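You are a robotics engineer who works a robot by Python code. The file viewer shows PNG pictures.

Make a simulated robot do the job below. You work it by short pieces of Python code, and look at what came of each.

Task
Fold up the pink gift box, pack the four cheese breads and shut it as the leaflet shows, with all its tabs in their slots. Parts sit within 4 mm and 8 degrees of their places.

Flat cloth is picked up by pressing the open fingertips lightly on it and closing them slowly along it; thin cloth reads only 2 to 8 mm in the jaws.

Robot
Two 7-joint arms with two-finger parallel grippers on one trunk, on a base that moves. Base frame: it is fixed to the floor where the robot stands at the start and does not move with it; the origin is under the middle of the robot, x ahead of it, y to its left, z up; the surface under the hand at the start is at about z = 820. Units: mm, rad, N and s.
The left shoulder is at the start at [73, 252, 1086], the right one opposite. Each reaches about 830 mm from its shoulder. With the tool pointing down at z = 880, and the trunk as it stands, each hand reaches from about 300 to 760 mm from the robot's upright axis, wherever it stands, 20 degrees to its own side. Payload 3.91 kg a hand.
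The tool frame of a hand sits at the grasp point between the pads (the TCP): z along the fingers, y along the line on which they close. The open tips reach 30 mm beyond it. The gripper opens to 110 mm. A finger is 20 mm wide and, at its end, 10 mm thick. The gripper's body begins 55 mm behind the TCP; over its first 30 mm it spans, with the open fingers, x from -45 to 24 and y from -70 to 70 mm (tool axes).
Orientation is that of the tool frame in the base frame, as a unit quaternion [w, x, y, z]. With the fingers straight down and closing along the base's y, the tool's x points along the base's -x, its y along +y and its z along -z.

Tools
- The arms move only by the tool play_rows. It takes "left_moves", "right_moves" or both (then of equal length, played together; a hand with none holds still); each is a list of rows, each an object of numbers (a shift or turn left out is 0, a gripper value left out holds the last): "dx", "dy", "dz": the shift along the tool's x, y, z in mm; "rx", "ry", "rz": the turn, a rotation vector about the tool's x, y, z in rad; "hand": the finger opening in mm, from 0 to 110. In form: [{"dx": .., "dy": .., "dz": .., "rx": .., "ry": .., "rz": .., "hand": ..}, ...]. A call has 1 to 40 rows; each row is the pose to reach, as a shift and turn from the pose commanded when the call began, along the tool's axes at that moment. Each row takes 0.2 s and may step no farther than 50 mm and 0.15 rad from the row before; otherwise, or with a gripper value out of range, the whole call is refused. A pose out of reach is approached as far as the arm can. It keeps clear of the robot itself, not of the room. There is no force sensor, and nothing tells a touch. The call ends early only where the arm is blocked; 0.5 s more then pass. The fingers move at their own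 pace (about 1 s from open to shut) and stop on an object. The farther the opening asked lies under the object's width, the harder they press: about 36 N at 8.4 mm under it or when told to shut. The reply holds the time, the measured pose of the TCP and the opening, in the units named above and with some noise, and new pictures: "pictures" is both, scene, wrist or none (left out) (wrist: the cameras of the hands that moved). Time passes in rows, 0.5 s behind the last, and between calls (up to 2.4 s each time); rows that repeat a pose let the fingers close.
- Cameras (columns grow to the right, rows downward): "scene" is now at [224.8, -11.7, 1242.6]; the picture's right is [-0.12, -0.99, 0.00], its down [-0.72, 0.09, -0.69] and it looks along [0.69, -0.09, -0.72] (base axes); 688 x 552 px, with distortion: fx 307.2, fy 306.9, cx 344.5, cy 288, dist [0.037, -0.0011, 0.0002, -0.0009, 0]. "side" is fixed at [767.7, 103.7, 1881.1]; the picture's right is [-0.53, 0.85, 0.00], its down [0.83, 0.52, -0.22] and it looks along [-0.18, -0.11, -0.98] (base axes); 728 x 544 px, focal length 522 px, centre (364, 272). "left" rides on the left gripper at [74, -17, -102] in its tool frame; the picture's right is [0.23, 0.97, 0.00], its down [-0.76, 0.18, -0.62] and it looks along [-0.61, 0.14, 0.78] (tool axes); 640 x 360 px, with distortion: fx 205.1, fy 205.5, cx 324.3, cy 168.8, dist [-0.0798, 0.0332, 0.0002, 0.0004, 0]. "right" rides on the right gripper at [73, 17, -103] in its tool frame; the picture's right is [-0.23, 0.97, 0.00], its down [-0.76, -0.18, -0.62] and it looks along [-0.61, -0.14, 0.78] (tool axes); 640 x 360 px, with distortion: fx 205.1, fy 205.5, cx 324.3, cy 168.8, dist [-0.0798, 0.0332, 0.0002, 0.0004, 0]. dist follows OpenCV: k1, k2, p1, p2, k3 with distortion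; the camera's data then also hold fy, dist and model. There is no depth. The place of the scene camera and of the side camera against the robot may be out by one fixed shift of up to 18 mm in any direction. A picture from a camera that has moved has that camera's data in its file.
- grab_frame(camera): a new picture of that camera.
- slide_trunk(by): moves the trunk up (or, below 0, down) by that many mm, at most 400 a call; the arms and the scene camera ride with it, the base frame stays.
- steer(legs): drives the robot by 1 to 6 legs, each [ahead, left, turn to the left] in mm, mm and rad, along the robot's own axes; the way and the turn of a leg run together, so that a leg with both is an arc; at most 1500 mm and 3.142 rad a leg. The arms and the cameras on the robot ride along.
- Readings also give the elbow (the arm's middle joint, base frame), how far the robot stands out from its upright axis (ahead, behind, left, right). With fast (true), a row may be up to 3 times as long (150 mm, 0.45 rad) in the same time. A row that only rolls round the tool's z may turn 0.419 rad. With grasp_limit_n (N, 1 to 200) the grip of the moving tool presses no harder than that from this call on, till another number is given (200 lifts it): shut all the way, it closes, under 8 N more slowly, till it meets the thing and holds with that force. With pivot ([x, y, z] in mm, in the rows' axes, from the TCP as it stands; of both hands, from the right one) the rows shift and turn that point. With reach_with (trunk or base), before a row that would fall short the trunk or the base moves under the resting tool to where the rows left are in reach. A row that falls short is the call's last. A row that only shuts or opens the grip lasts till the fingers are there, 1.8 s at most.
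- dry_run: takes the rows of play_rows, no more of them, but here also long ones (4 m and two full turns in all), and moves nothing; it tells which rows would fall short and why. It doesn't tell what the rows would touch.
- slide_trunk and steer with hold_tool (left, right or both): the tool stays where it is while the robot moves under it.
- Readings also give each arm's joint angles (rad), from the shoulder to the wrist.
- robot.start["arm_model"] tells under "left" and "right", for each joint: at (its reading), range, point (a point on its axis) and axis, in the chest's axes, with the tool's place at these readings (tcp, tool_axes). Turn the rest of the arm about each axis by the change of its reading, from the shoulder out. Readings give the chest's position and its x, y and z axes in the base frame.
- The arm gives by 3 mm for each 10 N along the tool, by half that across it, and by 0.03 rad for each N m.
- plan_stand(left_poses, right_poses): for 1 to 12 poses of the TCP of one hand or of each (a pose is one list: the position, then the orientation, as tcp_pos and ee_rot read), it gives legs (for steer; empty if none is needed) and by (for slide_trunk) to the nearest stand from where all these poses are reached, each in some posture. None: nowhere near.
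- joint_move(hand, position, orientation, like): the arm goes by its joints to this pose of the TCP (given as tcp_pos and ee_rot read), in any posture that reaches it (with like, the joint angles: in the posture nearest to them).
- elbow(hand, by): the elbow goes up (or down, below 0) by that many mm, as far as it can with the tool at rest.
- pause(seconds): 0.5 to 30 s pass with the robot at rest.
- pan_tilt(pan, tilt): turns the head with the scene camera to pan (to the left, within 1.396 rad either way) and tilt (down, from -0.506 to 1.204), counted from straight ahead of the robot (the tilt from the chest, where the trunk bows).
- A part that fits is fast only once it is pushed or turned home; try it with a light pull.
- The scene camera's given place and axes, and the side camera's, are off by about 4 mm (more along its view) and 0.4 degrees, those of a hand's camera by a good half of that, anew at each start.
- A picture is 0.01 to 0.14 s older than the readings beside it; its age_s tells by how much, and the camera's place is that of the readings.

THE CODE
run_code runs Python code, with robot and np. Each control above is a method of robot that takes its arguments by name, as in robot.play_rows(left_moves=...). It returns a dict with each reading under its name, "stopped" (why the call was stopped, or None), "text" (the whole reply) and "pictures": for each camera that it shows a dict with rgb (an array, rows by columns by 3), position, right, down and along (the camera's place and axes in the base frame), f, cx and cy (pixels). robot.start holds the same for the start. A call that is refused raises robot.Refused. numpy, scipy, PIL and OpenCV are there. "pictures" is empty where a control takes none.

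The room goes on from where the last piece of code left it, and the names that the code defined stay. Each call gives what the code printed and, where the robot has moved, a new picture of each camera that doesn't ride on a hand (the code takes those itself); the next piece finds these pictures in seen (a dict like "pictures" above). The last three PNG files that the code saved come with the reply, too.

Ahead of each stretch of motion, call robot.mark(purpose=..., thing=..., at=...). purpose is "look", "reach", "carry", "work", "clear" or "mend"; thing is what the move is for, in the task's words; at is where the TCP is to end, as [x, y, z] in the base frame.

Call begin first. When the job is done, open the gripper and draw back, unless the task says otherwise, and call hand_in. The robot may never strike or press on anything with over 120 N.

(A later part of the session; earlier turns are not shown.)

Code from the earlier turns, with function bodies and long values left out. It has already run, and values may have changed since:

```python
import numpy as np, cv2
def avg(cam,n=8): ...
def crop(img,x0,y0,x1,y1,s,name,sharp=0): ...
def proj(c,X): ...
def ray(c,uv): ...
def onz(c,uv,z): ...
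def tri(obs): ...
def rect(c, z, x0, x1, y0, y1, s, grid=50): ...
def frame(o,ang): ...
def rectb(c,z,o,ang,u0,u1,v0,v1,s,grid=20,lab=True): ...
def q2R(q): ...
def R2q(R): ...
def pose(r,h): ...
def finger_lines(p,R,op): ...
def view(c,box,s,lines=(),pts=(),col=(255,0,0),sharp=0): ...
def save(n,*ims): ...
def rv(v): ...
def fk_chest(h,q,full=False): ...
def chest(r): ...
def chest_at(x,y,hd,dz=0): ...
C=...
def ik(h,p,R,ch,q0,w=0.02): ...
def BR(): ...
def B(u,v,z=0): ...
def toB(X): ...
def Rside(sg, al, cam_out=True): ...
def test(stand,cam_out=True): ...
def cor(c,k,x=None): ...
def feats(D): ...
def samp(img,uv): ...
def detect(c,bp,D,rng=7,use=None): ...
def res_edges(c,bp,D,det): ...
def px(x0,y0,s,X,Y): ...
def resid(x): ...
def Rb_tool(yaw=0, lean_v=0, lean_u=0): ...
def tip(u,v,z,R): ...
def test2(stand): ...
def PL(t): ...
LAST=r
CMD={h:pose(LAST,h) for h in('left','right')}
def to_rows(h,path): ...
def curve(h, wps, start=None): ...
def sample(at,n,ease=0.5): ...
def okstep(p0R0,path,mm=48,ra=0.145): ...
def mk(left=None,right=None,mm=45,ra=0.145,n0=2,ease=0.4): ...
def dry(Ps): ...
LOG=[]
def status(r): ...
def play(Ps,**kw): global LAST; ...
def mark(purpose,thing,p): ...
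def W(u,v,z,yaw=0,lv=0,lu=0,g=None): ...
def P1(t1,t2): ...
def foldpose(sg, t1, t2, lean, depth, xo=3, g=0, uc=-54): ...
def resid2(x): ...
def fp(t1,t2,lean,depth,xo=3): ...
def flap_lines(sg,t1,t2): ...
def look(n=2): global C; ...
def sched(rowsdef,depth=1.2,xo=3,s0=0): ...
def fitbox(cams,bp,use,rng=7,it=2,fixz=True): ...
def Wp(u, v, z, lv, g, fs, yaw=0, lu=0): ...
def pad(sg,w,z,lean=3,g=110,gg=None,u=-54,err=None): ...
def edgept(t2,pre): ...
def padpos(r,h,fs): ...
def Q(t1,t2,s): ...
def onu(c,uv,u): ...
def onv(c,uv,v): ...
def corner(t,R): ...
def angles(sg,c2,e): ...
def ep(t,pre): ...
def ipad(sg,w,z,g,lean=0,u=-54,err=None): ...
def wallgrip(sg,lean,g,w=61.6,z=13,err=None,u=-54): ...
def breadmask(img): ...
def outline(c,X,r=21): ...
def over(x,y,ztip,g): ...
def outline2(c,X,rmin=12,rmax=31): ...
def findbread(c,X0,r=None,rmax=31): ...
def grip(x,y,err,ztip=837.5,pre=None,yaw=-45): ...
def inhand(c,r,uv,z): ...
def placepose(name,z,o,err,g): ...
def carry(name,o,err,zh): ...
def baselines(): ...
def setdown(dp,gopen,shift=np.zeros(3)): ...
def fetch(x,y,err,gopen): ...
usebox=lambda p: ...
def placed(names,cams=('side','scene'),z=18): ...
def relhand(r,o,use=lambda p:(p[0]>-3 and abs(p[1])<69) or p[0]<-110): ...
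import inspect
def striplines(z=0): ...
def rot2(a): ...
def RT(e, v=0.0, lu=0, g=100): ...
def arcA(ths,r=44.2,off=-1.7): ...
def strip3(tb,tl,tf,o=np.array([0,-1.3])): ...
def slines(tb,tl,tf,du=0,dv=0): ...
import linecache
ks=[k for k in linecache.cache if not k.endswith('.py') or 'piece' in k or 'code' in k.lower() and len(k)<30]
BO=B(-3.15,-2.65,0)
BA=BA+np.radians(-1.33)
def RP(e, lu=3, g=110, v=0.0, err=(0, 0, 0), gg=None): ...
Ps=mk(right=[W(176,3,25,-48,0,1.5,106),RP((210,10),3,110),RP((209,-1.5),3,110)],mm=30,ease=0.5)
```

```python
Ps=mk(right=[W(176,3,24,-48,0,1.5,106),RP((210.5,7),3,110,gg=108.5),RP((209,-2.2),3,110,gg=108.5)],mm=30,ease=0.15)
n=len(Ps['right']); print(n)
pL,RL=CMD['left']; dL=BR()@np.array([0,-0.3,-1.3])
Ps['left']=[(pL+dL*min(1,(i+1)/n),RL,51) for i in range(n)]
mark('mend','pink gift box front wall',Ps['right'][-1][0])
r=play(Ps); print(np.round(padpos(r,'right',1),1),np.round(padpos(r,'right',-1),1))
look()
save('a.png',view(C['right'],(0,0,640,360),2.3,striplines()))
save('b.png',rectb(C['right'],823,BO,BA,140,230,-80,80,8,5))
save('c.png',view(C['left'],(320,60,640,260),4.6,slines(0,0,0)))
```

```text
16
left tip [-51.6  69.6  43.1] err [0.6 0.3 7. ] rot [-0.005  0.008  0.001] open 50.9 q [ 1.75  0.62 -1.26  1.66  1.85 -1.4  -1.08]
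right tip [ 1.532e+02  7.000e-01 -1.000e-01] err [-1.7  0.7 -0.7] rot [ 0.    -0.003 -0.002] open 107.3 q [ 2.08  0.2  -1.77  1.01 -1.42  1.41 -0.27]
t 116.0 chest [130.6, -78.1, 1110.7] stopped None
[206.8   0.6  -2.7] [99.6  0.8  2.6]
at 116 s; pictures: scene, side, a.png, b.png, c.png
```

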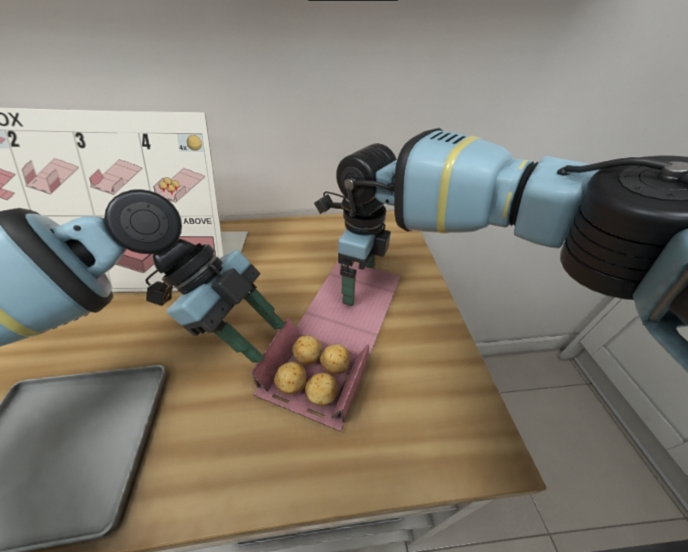

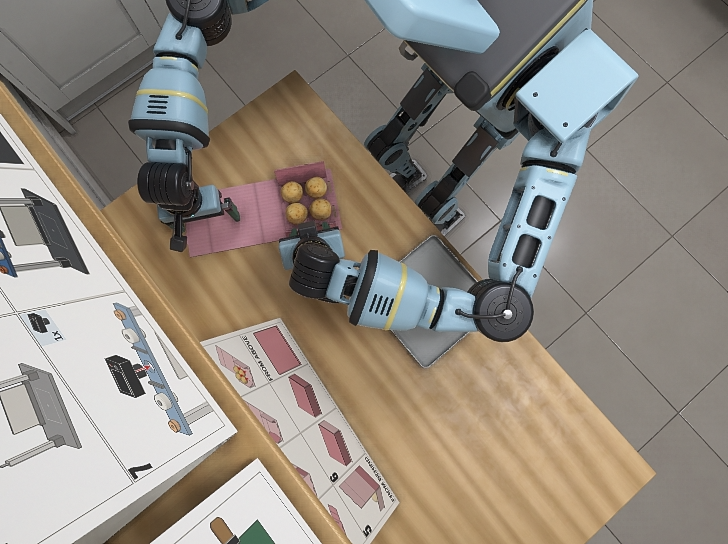

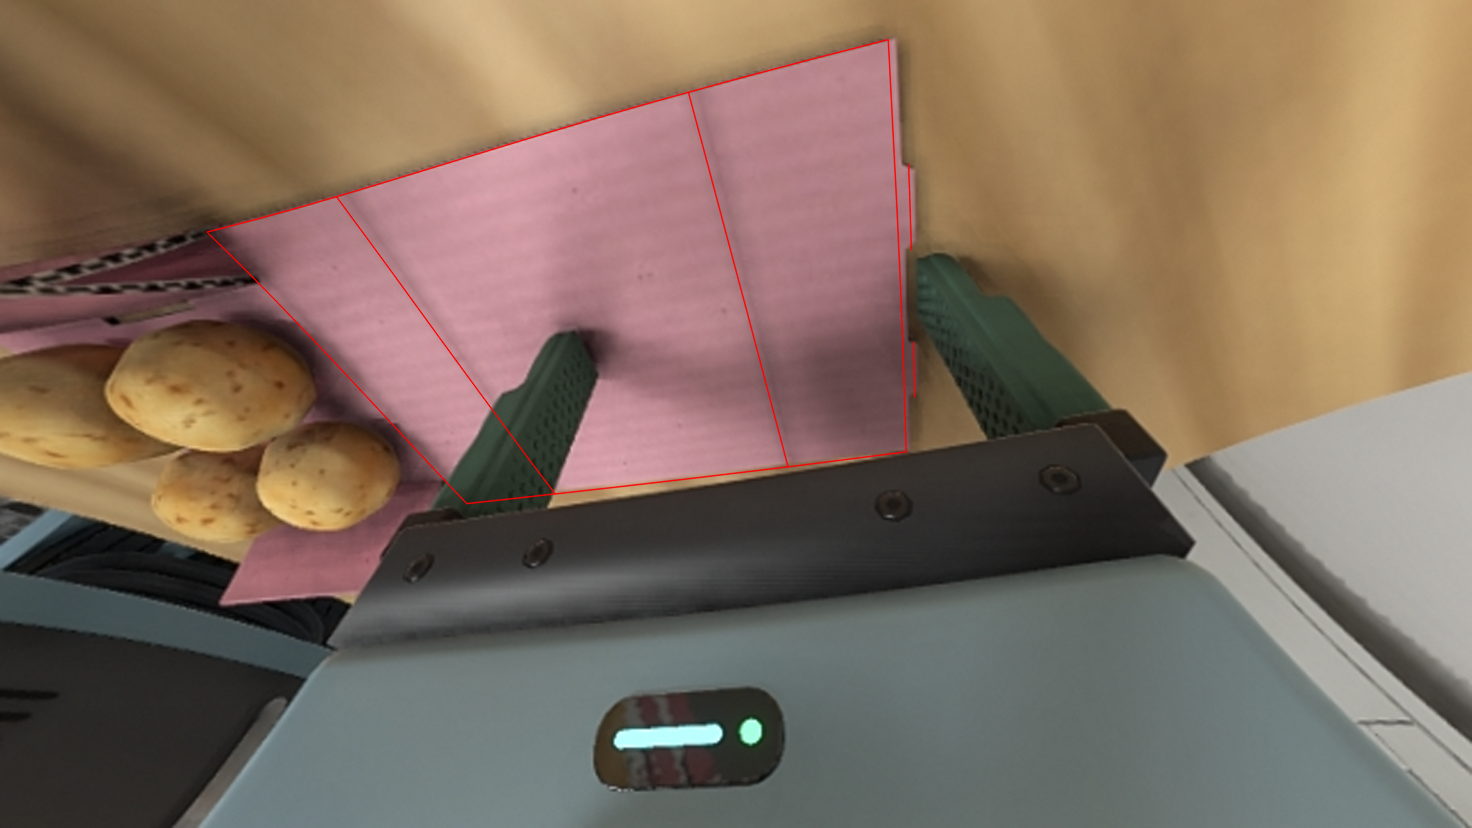

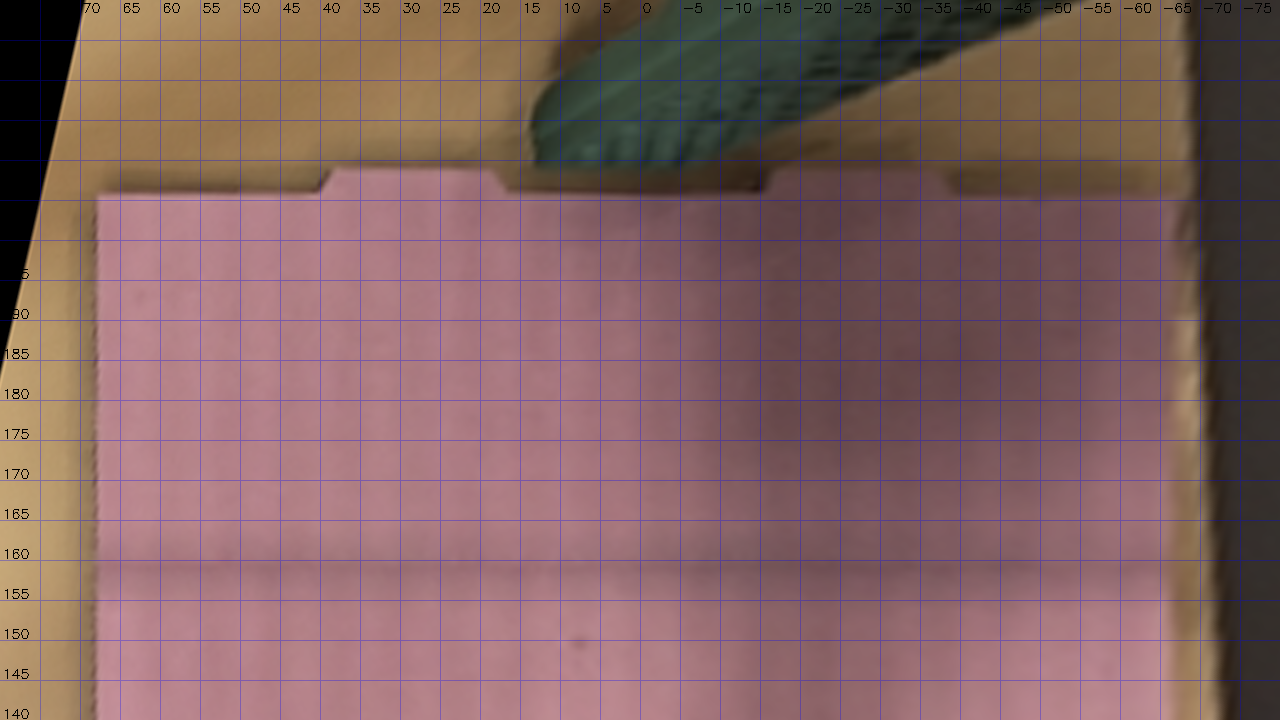

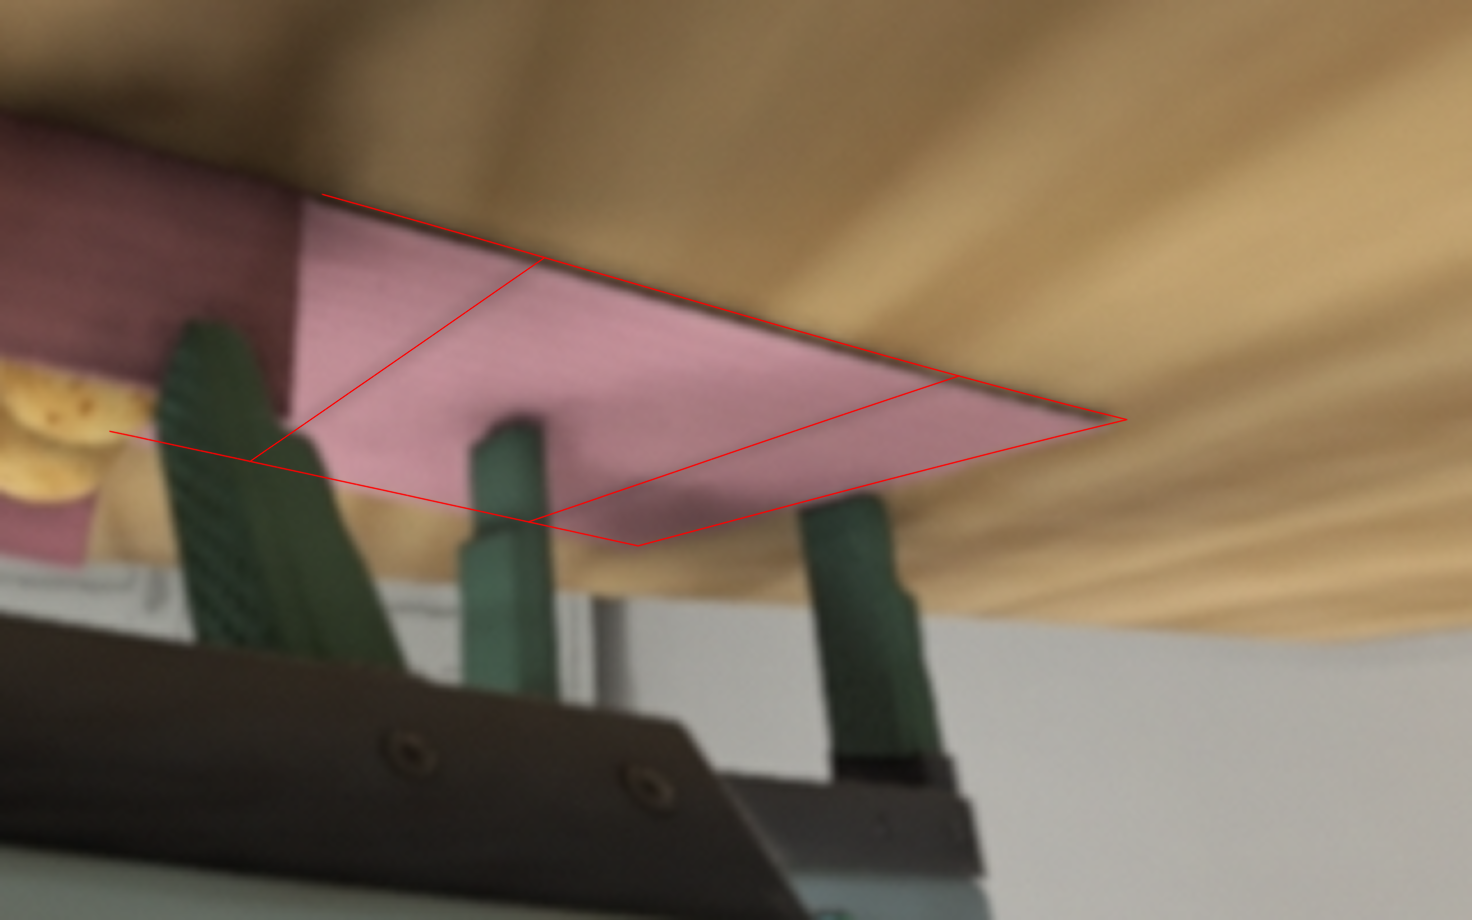

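```python
path=[RP(e,3,110,v=-1.5,gg=108.5) for e in [(205.5,-2.2),(202.5,-2.4),(200.8,-2.4)]]
mark('work','pink gift box front wall',RP((120,30))[0])
r=play({'right':path}); print(np.round(padpos(r,'right',1),1),np.round(padpos(r,'right',-1),1))
look(1)
save('a.png',view(C['right'],(330,60,470,200),6))
save('b.png',rectb(C['right'],823,BO,BA,140,230,-80,80,8,5))
for k in ('side','scene'): bb=fitbox([k],np.r_[BO,BA],usebox); print(k,np.round(toB(bb[:3]),1),np.degrees(bb[3]-BA))
```

```text
left tip [-51.6  69.3  42.9] err [0.6 0.  6.8] rot [-0.007  0.008 -0.001] open 51.1 q [ 1.75  0.62 -1.26  1.66  1.85 -1.41 -1.08]
right tip [ 1.497e+02 -3.000e+00  1.000e-01] err [ 2.7 -1.6 -0.3] rot [ 0.003 -0.011 -0.005] open 108.6 q [ 2.09  0.22 -1.77  1.06 -1.43  1.4  -0.24]
t 116.9 chest [130.3, -79.8, 1109.1] stopped None
[203.9  -3.2  -2.1] [95.4 -2.7  2.4]
{'side': (37, 0.1)} [ 541.1 -228.6  823. ] -47.50750688694624
side [-1.  -1.8  0. ] -0.5775068869462405
{'scene': (43, 0.08)} [ 543.  -227.9  823. ] -47.29186293295918
scene [-0.1  0.1  0. ] -0.3618629329591775
at 117 s; pictures: scene, side, a.png, b.png
```

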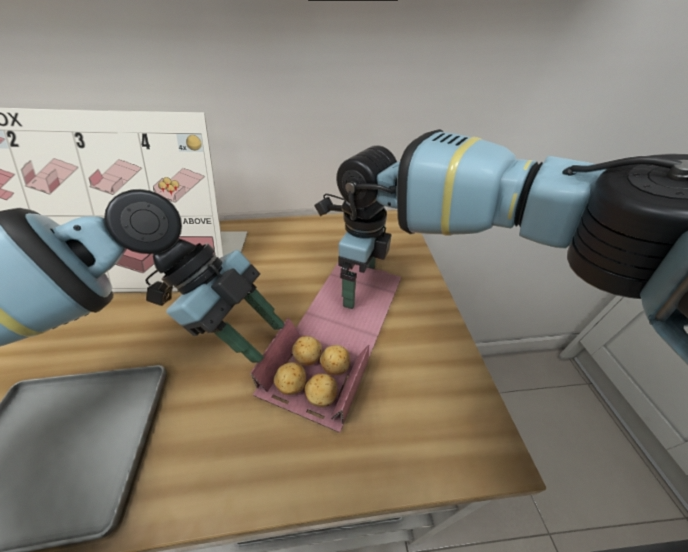

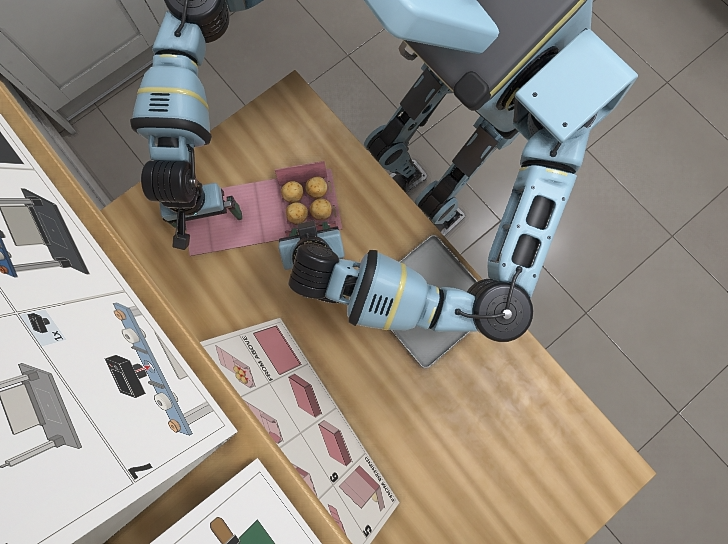

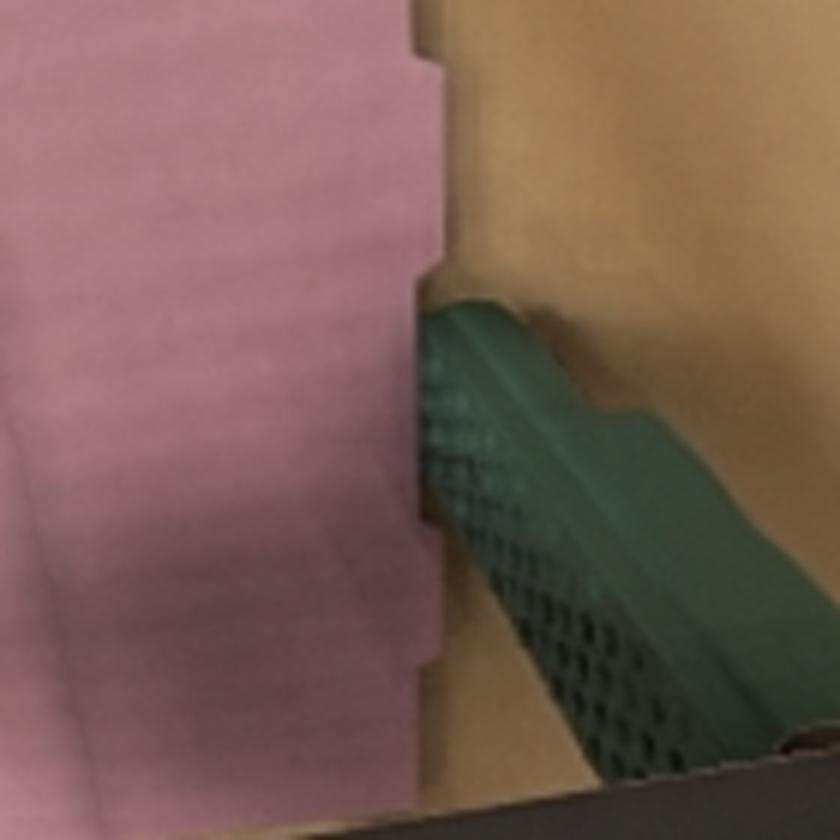

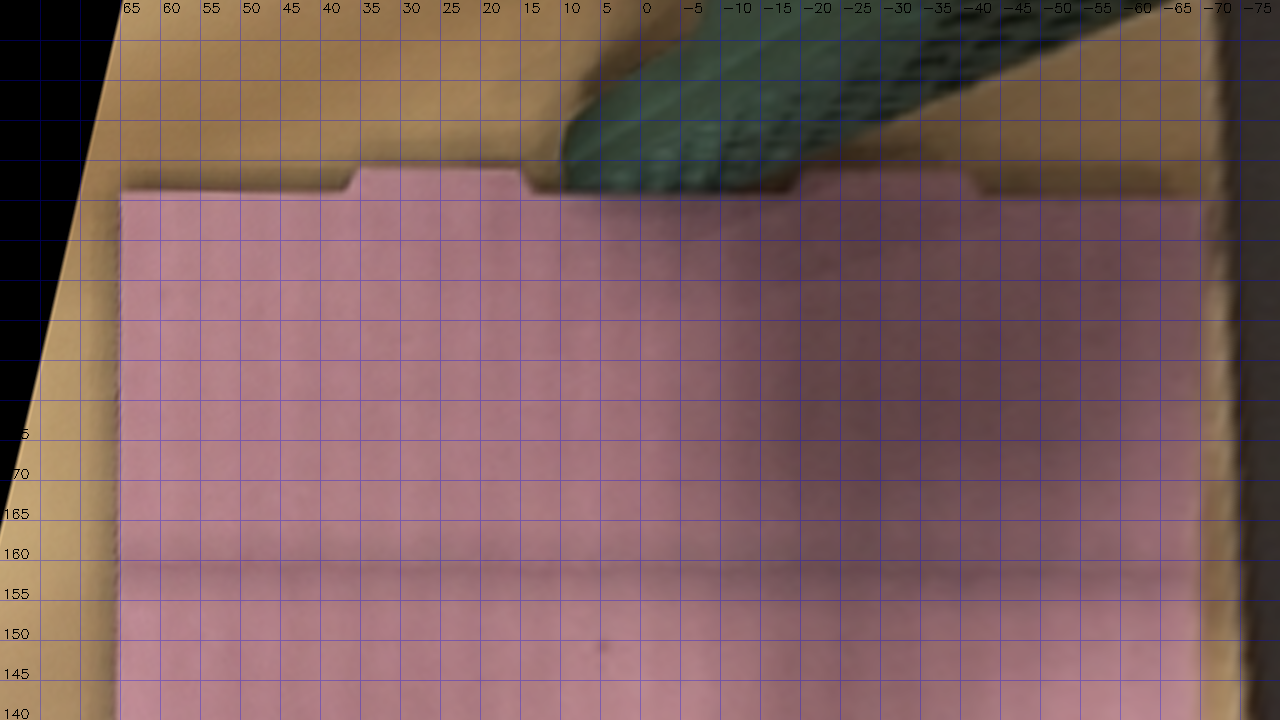

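```python
CF=np.array([157.0,-0.6])
def arcP(t,r,g=110,lu=3,v=-1.0,gg=108.5,off=-1.8): return RP(CF+rot2(t)@[r,off],lu,g,v=v,gg=gg)
path=[arcP(t,r_) for t,r_ in [(2.5,43.8),(7,43.9),(13,44.1),(20,44.4),(27,44.7),(35,45),(43,45),(50,45)]]
r=play({'right':path}); print(np.round(padpos(r,'right',1),1),np.round(padpos(r,'right',-1),1))
look(1)
save('a.png',view(C['right'],(200,0,500,230),4.5,slines(0,0,50,1.7,-2.5)))
save('c.png',view(C['left'],(320,60,640,260),4.6,slines(0,0,50,-1.5,-3)))
for k in ('side','scene'): bb=fitbox([k],np.r_[BO,BA],lambda p: usebox(p) and p[0]<150); print(k,np.round(toB(bb[:3]),1),np.degrees(bb[3]-BA))
```

```text
left tip [-54.4  70.4  42.9] err [-1.9  1.   6.8] rot [-0.003  0.016 -0.006] open 51.6 q [ 1.75  0.62 -1.26  1.66  1.85 -1.41 -1.08]
right tip [139.9  -3.1  36.1] err [ 6.1 -2.1  0.6] rot [-0.001 -0.022 -0.011] open 109.5 q [ 2.15  0.24 -1.75  1.14 -1.42  1.45 -0.18]
t 118.8 chest [130.2, -79.8, 1109.1] stopped None
[194.6  -3.7  34.4] [85.2 -2.5 37.8]
{'side': (22, 0.37)} [ 536.  -225.3  823. ] -48.599434354090846
side [-6.8 -3.3  0. ] -1.6694343540908465
{'scene': (23, 0.31)} [ 539.6 -224.5  823. ] -46.94727202410025
scene [-4.9 -0.1  0. ] -0.017272024100253025
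at 119 s; pictures: scene, side, a.png, c.png
```

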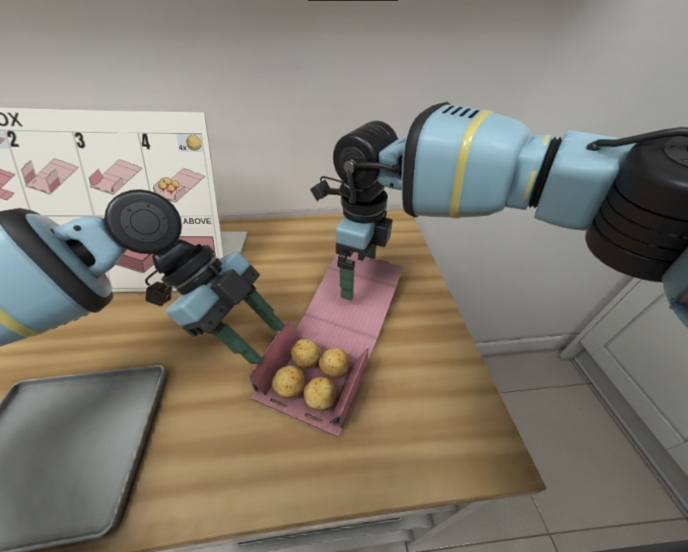

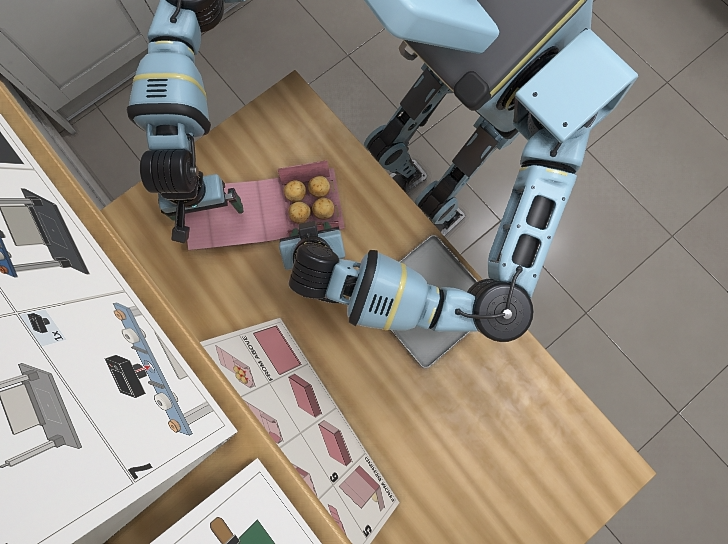

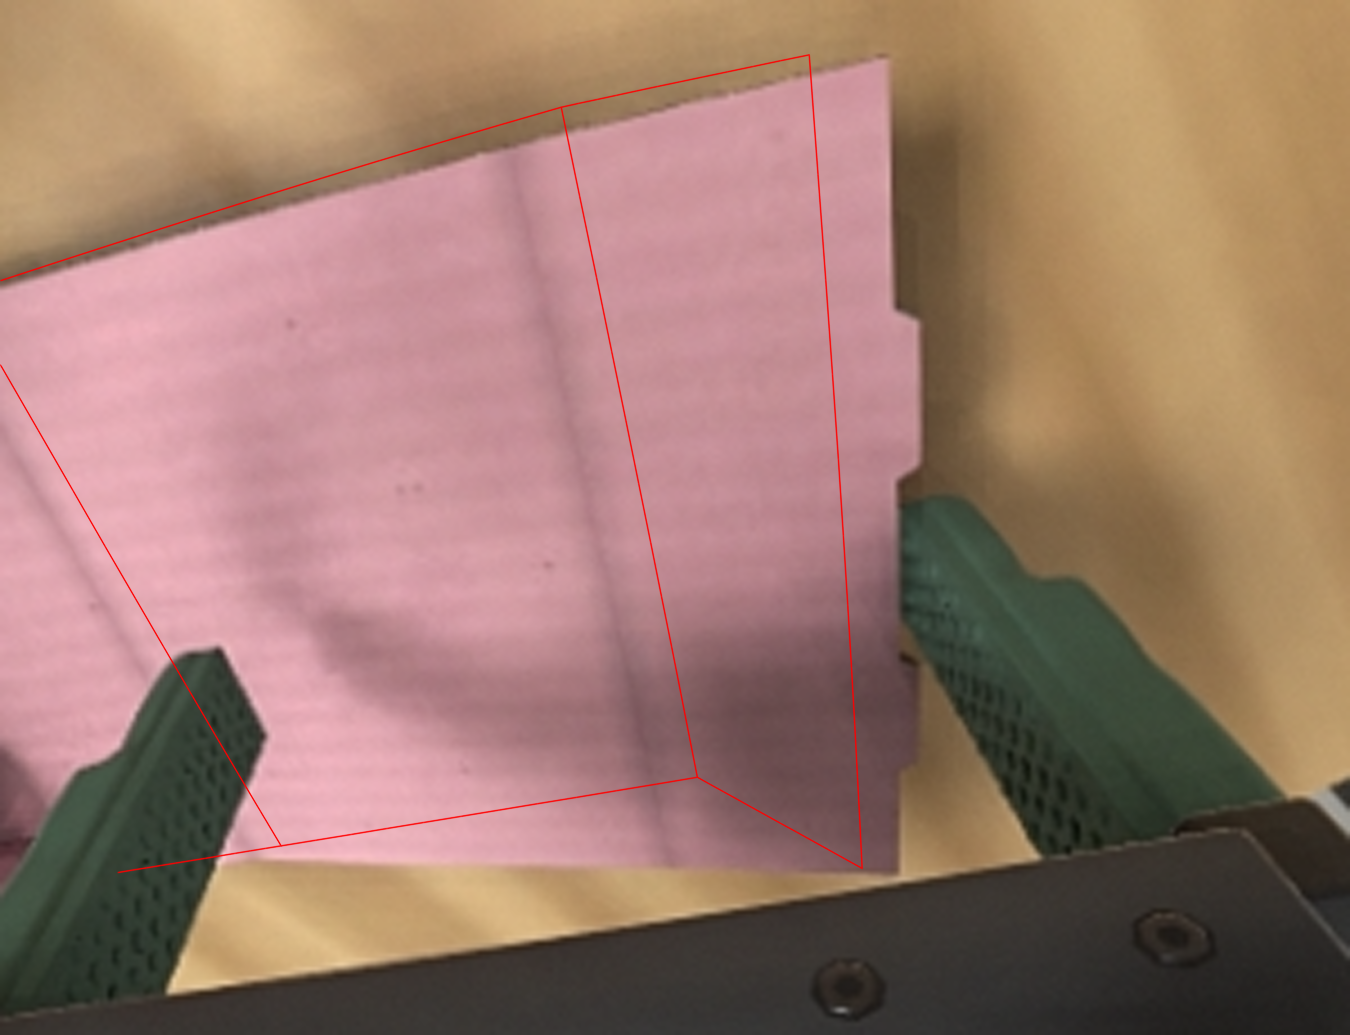

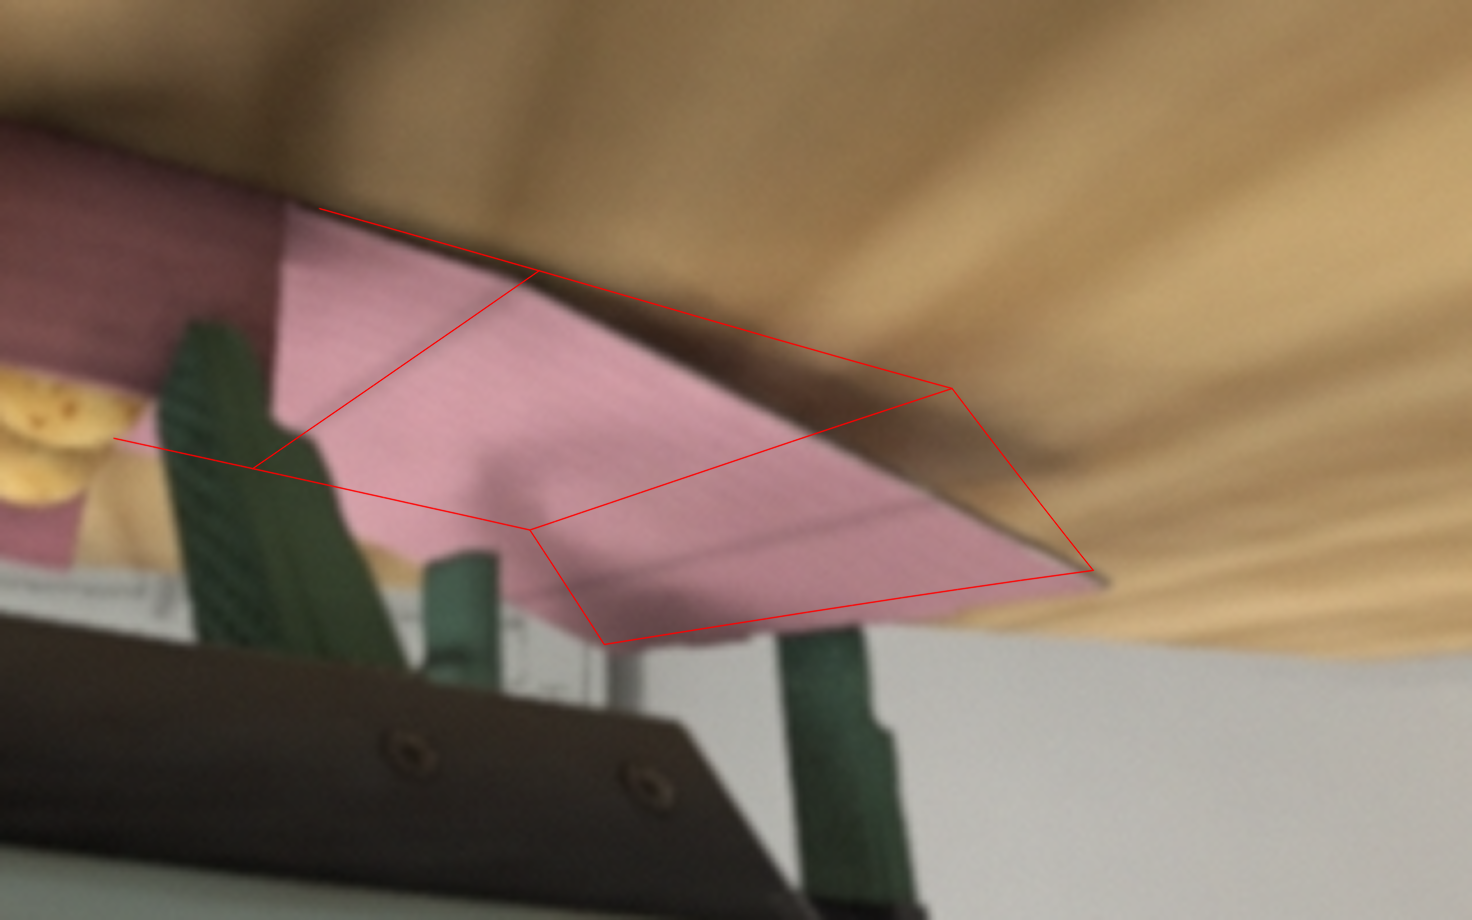

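```python
path=[RP(e,lu,110,v=-2.0,gg=108.8) for e,lu in [((190.8,33.4),-3.5),((191.0,33.6),-9.5),((190.2,33.6),-13.3),((188.5,33.4),-15.2),((187.0,33.3),-16.0)]]
dry({'right':path})
mark('mend','pink gift box front wall',path[-1][0])
r=play({'right':path}); print(np.round(padpos(r,'right',1),1),np.round(padpos(r,'right',-1),1))
look(1)
save('a.png',view(C['right'],(160,0,500,230),4.3,slines(0,0,47,-3,-3)))
save('c.png',view(C['left'],(320,60,640,260),4.6,slines(0,0,47,-5.5,-3)))
for k in ('side','scene'): bb=fitbox([k],np.r_[B(-5,-1.5,0),BA-0.01],lambda p: usebox(p) and p[0]<150); print(k,np.round(toB(bb[:3]),1),np.degrees(bb[3]-BA))
```

```text
every row is in reach
left tip [-53.4  67.9  40.7] err [-1.2 -1.4  4.6] rot [-0.006  0.01  -0.001] open 51.5 q [ 1.75  0.62 -1.26  1.66  1.85 -1.41 -1.08]
right tip [133.3  -1.6  17. ] err [-1.4  0.3 -1.3] rot [ 0.005  0.001 -0.   ] open 107.9 q [ 2.2   0.25 -1.88  1.41 -1.7   1.33  0.13]
t 120.3 chest [129.9, -79.2, 1109.5] stopped None
[185.2  -1.7  31.8] [81.4 -1.5  2.1]
{'side': (25, 0.08)} [ 536.5 -226.1  823. ] -47.58848675806504
side [-5.9 -3.5  0. ] -0.6584867580650338
{'scene': (30, 0.08)} [ 538.5 -225.2  823. ] -47.728551498778906
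scene [-5.2 -1.3  0. ] -0.7985514987789075
at 120 s; pictures: scene, side, a.png, c.png
```

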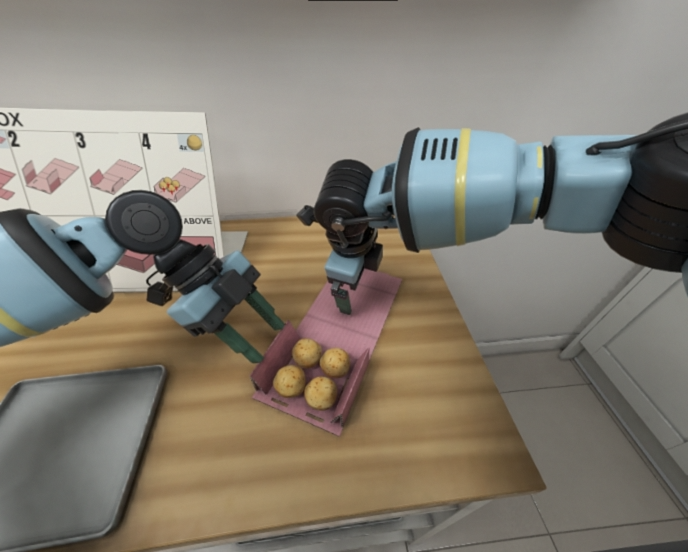

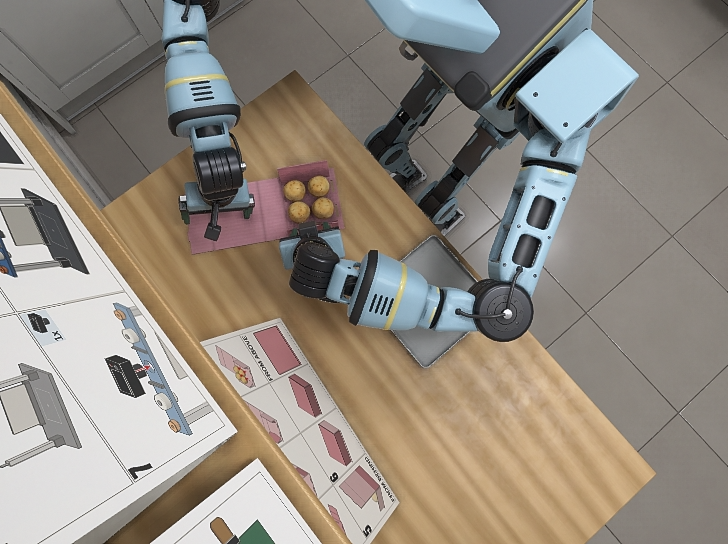

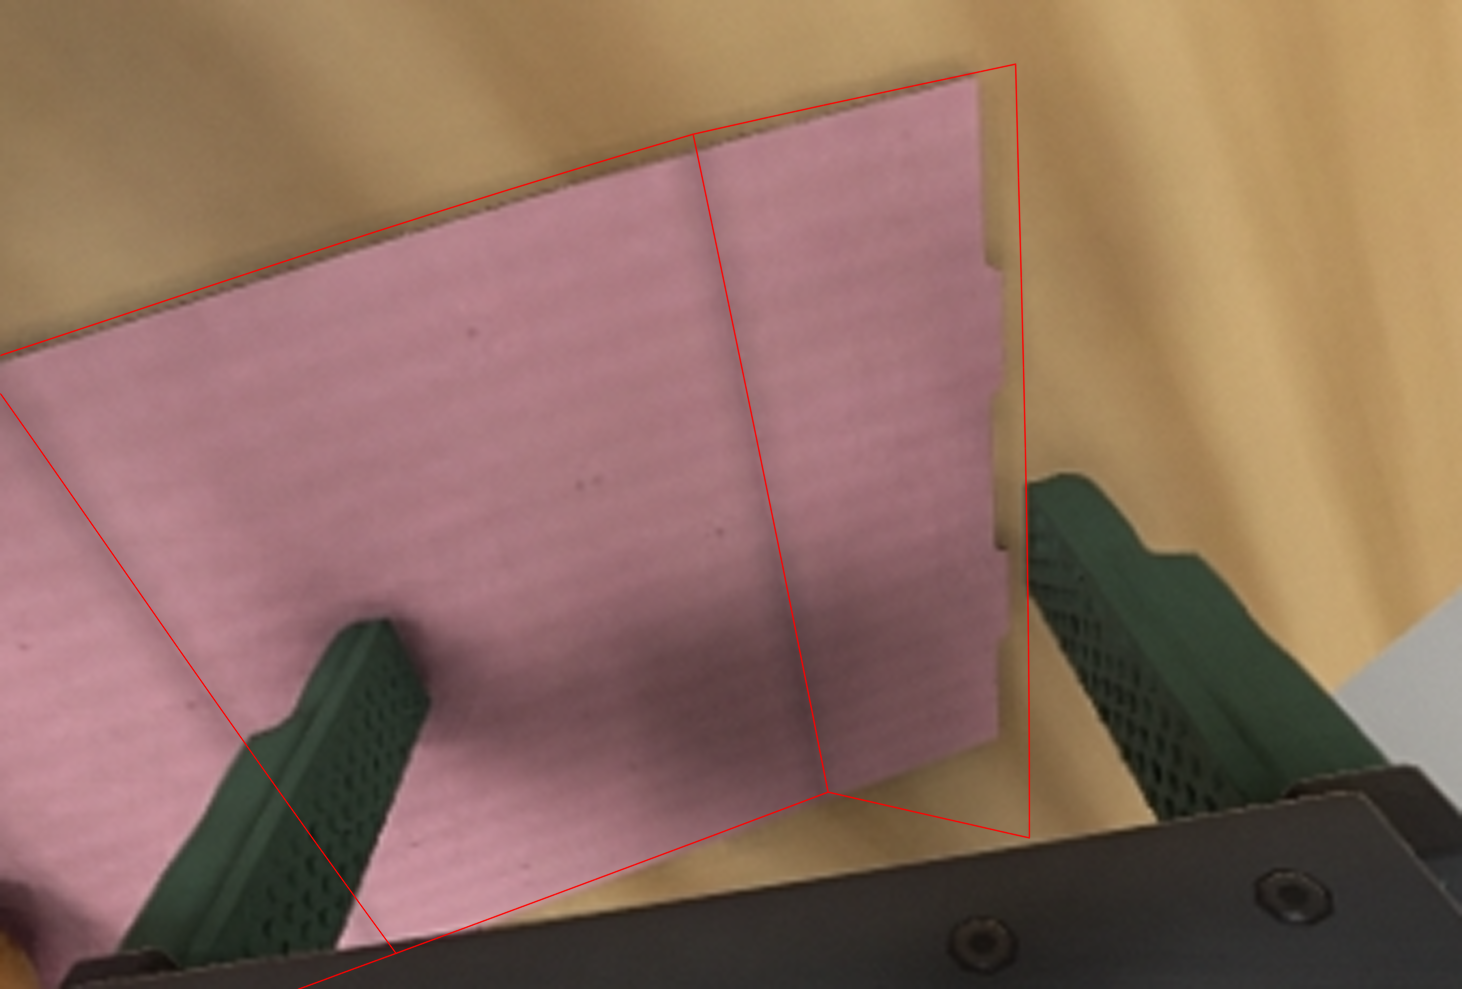

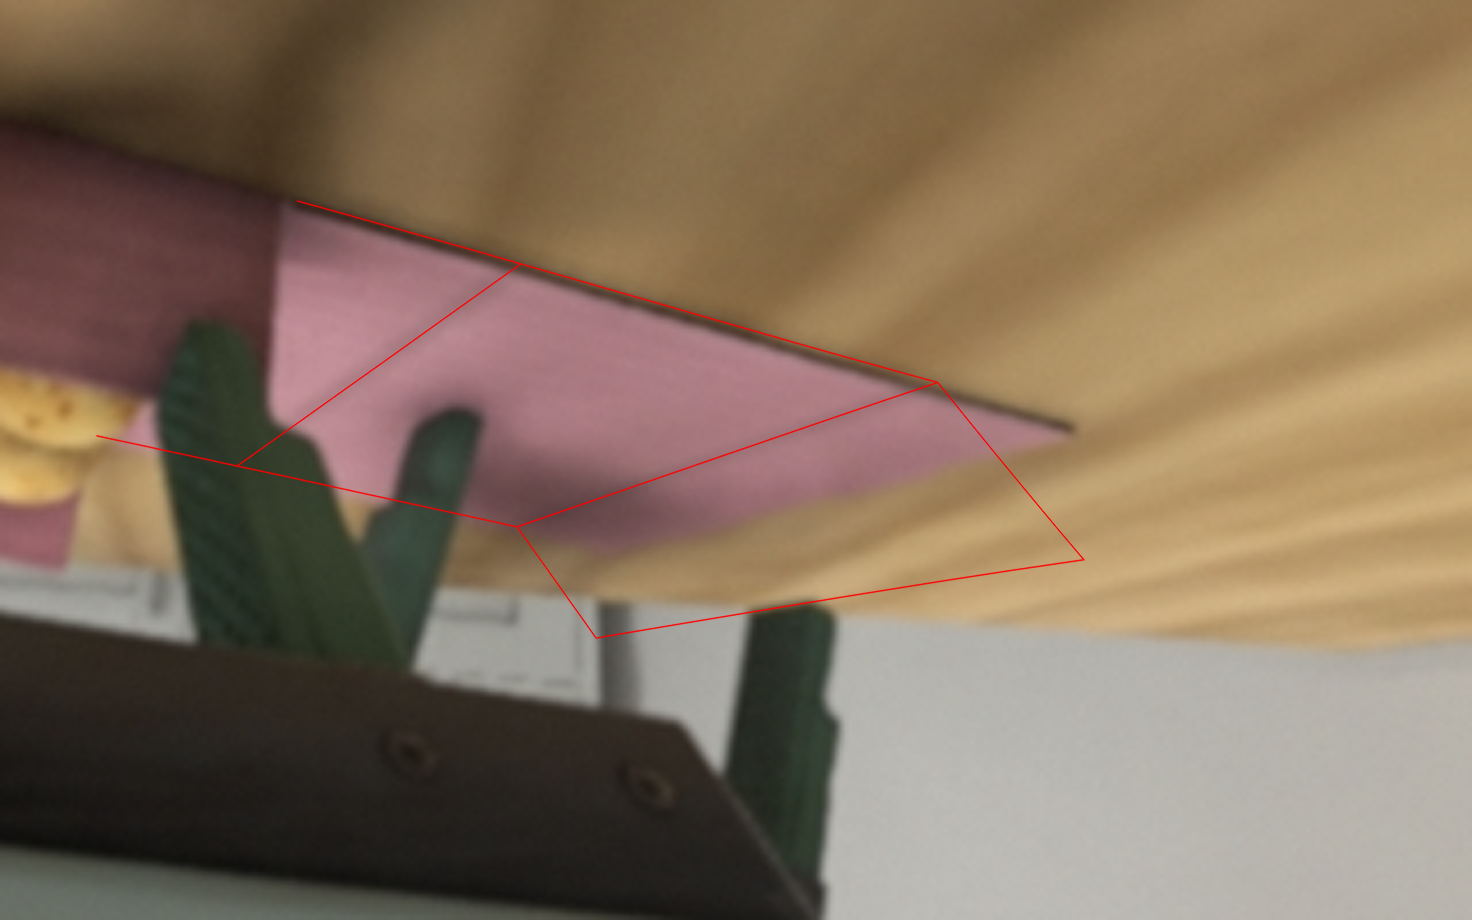

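```python
look(3)
bs=[fitbox([k],np.r_[B(-5.5,-2.4,0),BA-0.013],usebox) for k in ('side','scene')]
bm=(bs[0]+bs[1])/2; print(np.round(toB(bm[:3]),1),np.degrees(bm[3]-BA))
BO=bm[:3].copy(); BA=bm[3]
status(LAST)
placed(['BR','FL','BL','FR'])
ridge=[(B(-106,67.8*s,45.5),B(-1.5,67.8*s,45.5)) for s in(1,-1)]
p,R=pose(LAST,'left')
tipl=[]
for fs in(1,-1):
    tipl.append((p+R@[10,fs*25.5,30],p+R@[-10,fs*25.5,30]))
save('a.png',view(C['scene'],(235,305,385,445),7,ridge+tipl))
save('b.png',view(C['left'],(230,40,430,190),7,ridge[:1]))
save('c.png',view(C['right'],(0,0,640,360),2.3,ridge+striplines()))
```

```text
{'side': (32, 0.3)} [ 536.6 -226.   823. ] -47.7120839541708
{'scene': (40, 0.07)} [ 538.5 -225.2  823. ] -47.717056042219866
[-5.6 -2.4  0. ] -0.7845699981953345
left tip [-48.8  69.6  40.7] err [-1.1 -1.4  4.6] rot [-0.006  0.01  -0.001] open 51.5 q [ 1.75  0.62 -1.26  1.66  1.85 -1.41 -1.08]
right tip [138.8   2.7  17. ] err [-1.4  0.2 -1.3] rot [ 0.005  0.001 -0.   ] open 107.9 q [ 2.2   0.25 -1.88  1.41 -1.7   1.33  0.13]
t 120.3 chest [129.9, -79.2, 1109.5] stopped None
{'side': (32, 0.3)} [ 536.6 -226.   823. ] -47.71234028689658
bread [ 499.6 -221.4   23. ] 38 0.51
    side BR [-28.2 -24.3  18. ]
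bread [ 500.5 -150.1   22.8] 34 0.45
    side FL [-80.4  24.4  18. ]
bread [ 533.8 -188.    22.8] 37 0.4
    side BL [-29.9  23.5  18. ]
bread [ 464.9 -184.    22.9] 32 0.48
    side FR [-79.3 -24.8  18. ]
{'scene': (40, 0.07)} [ 538.5 -225.2  823. ] -47.71782903154338
bread [ 501.1 -220.4   22.4] 35 0.45
    scene BR [-28.8 -24.4  18. ]
bread [ 502.4 -149.2   22.7] 36 0.44
    scene FL [-80.6  24.5  18. ]
bread [ 535.4 -187.2   22.7] 34 0.56
    scene BL [-30.2  23.3  18. ]
bread [ 466.4 -183.2   22.6] 36 0.37
    scene FR [-79.6 -25.1  18. ]
at 120 s; pictures: a.png, b.png, c.png
```

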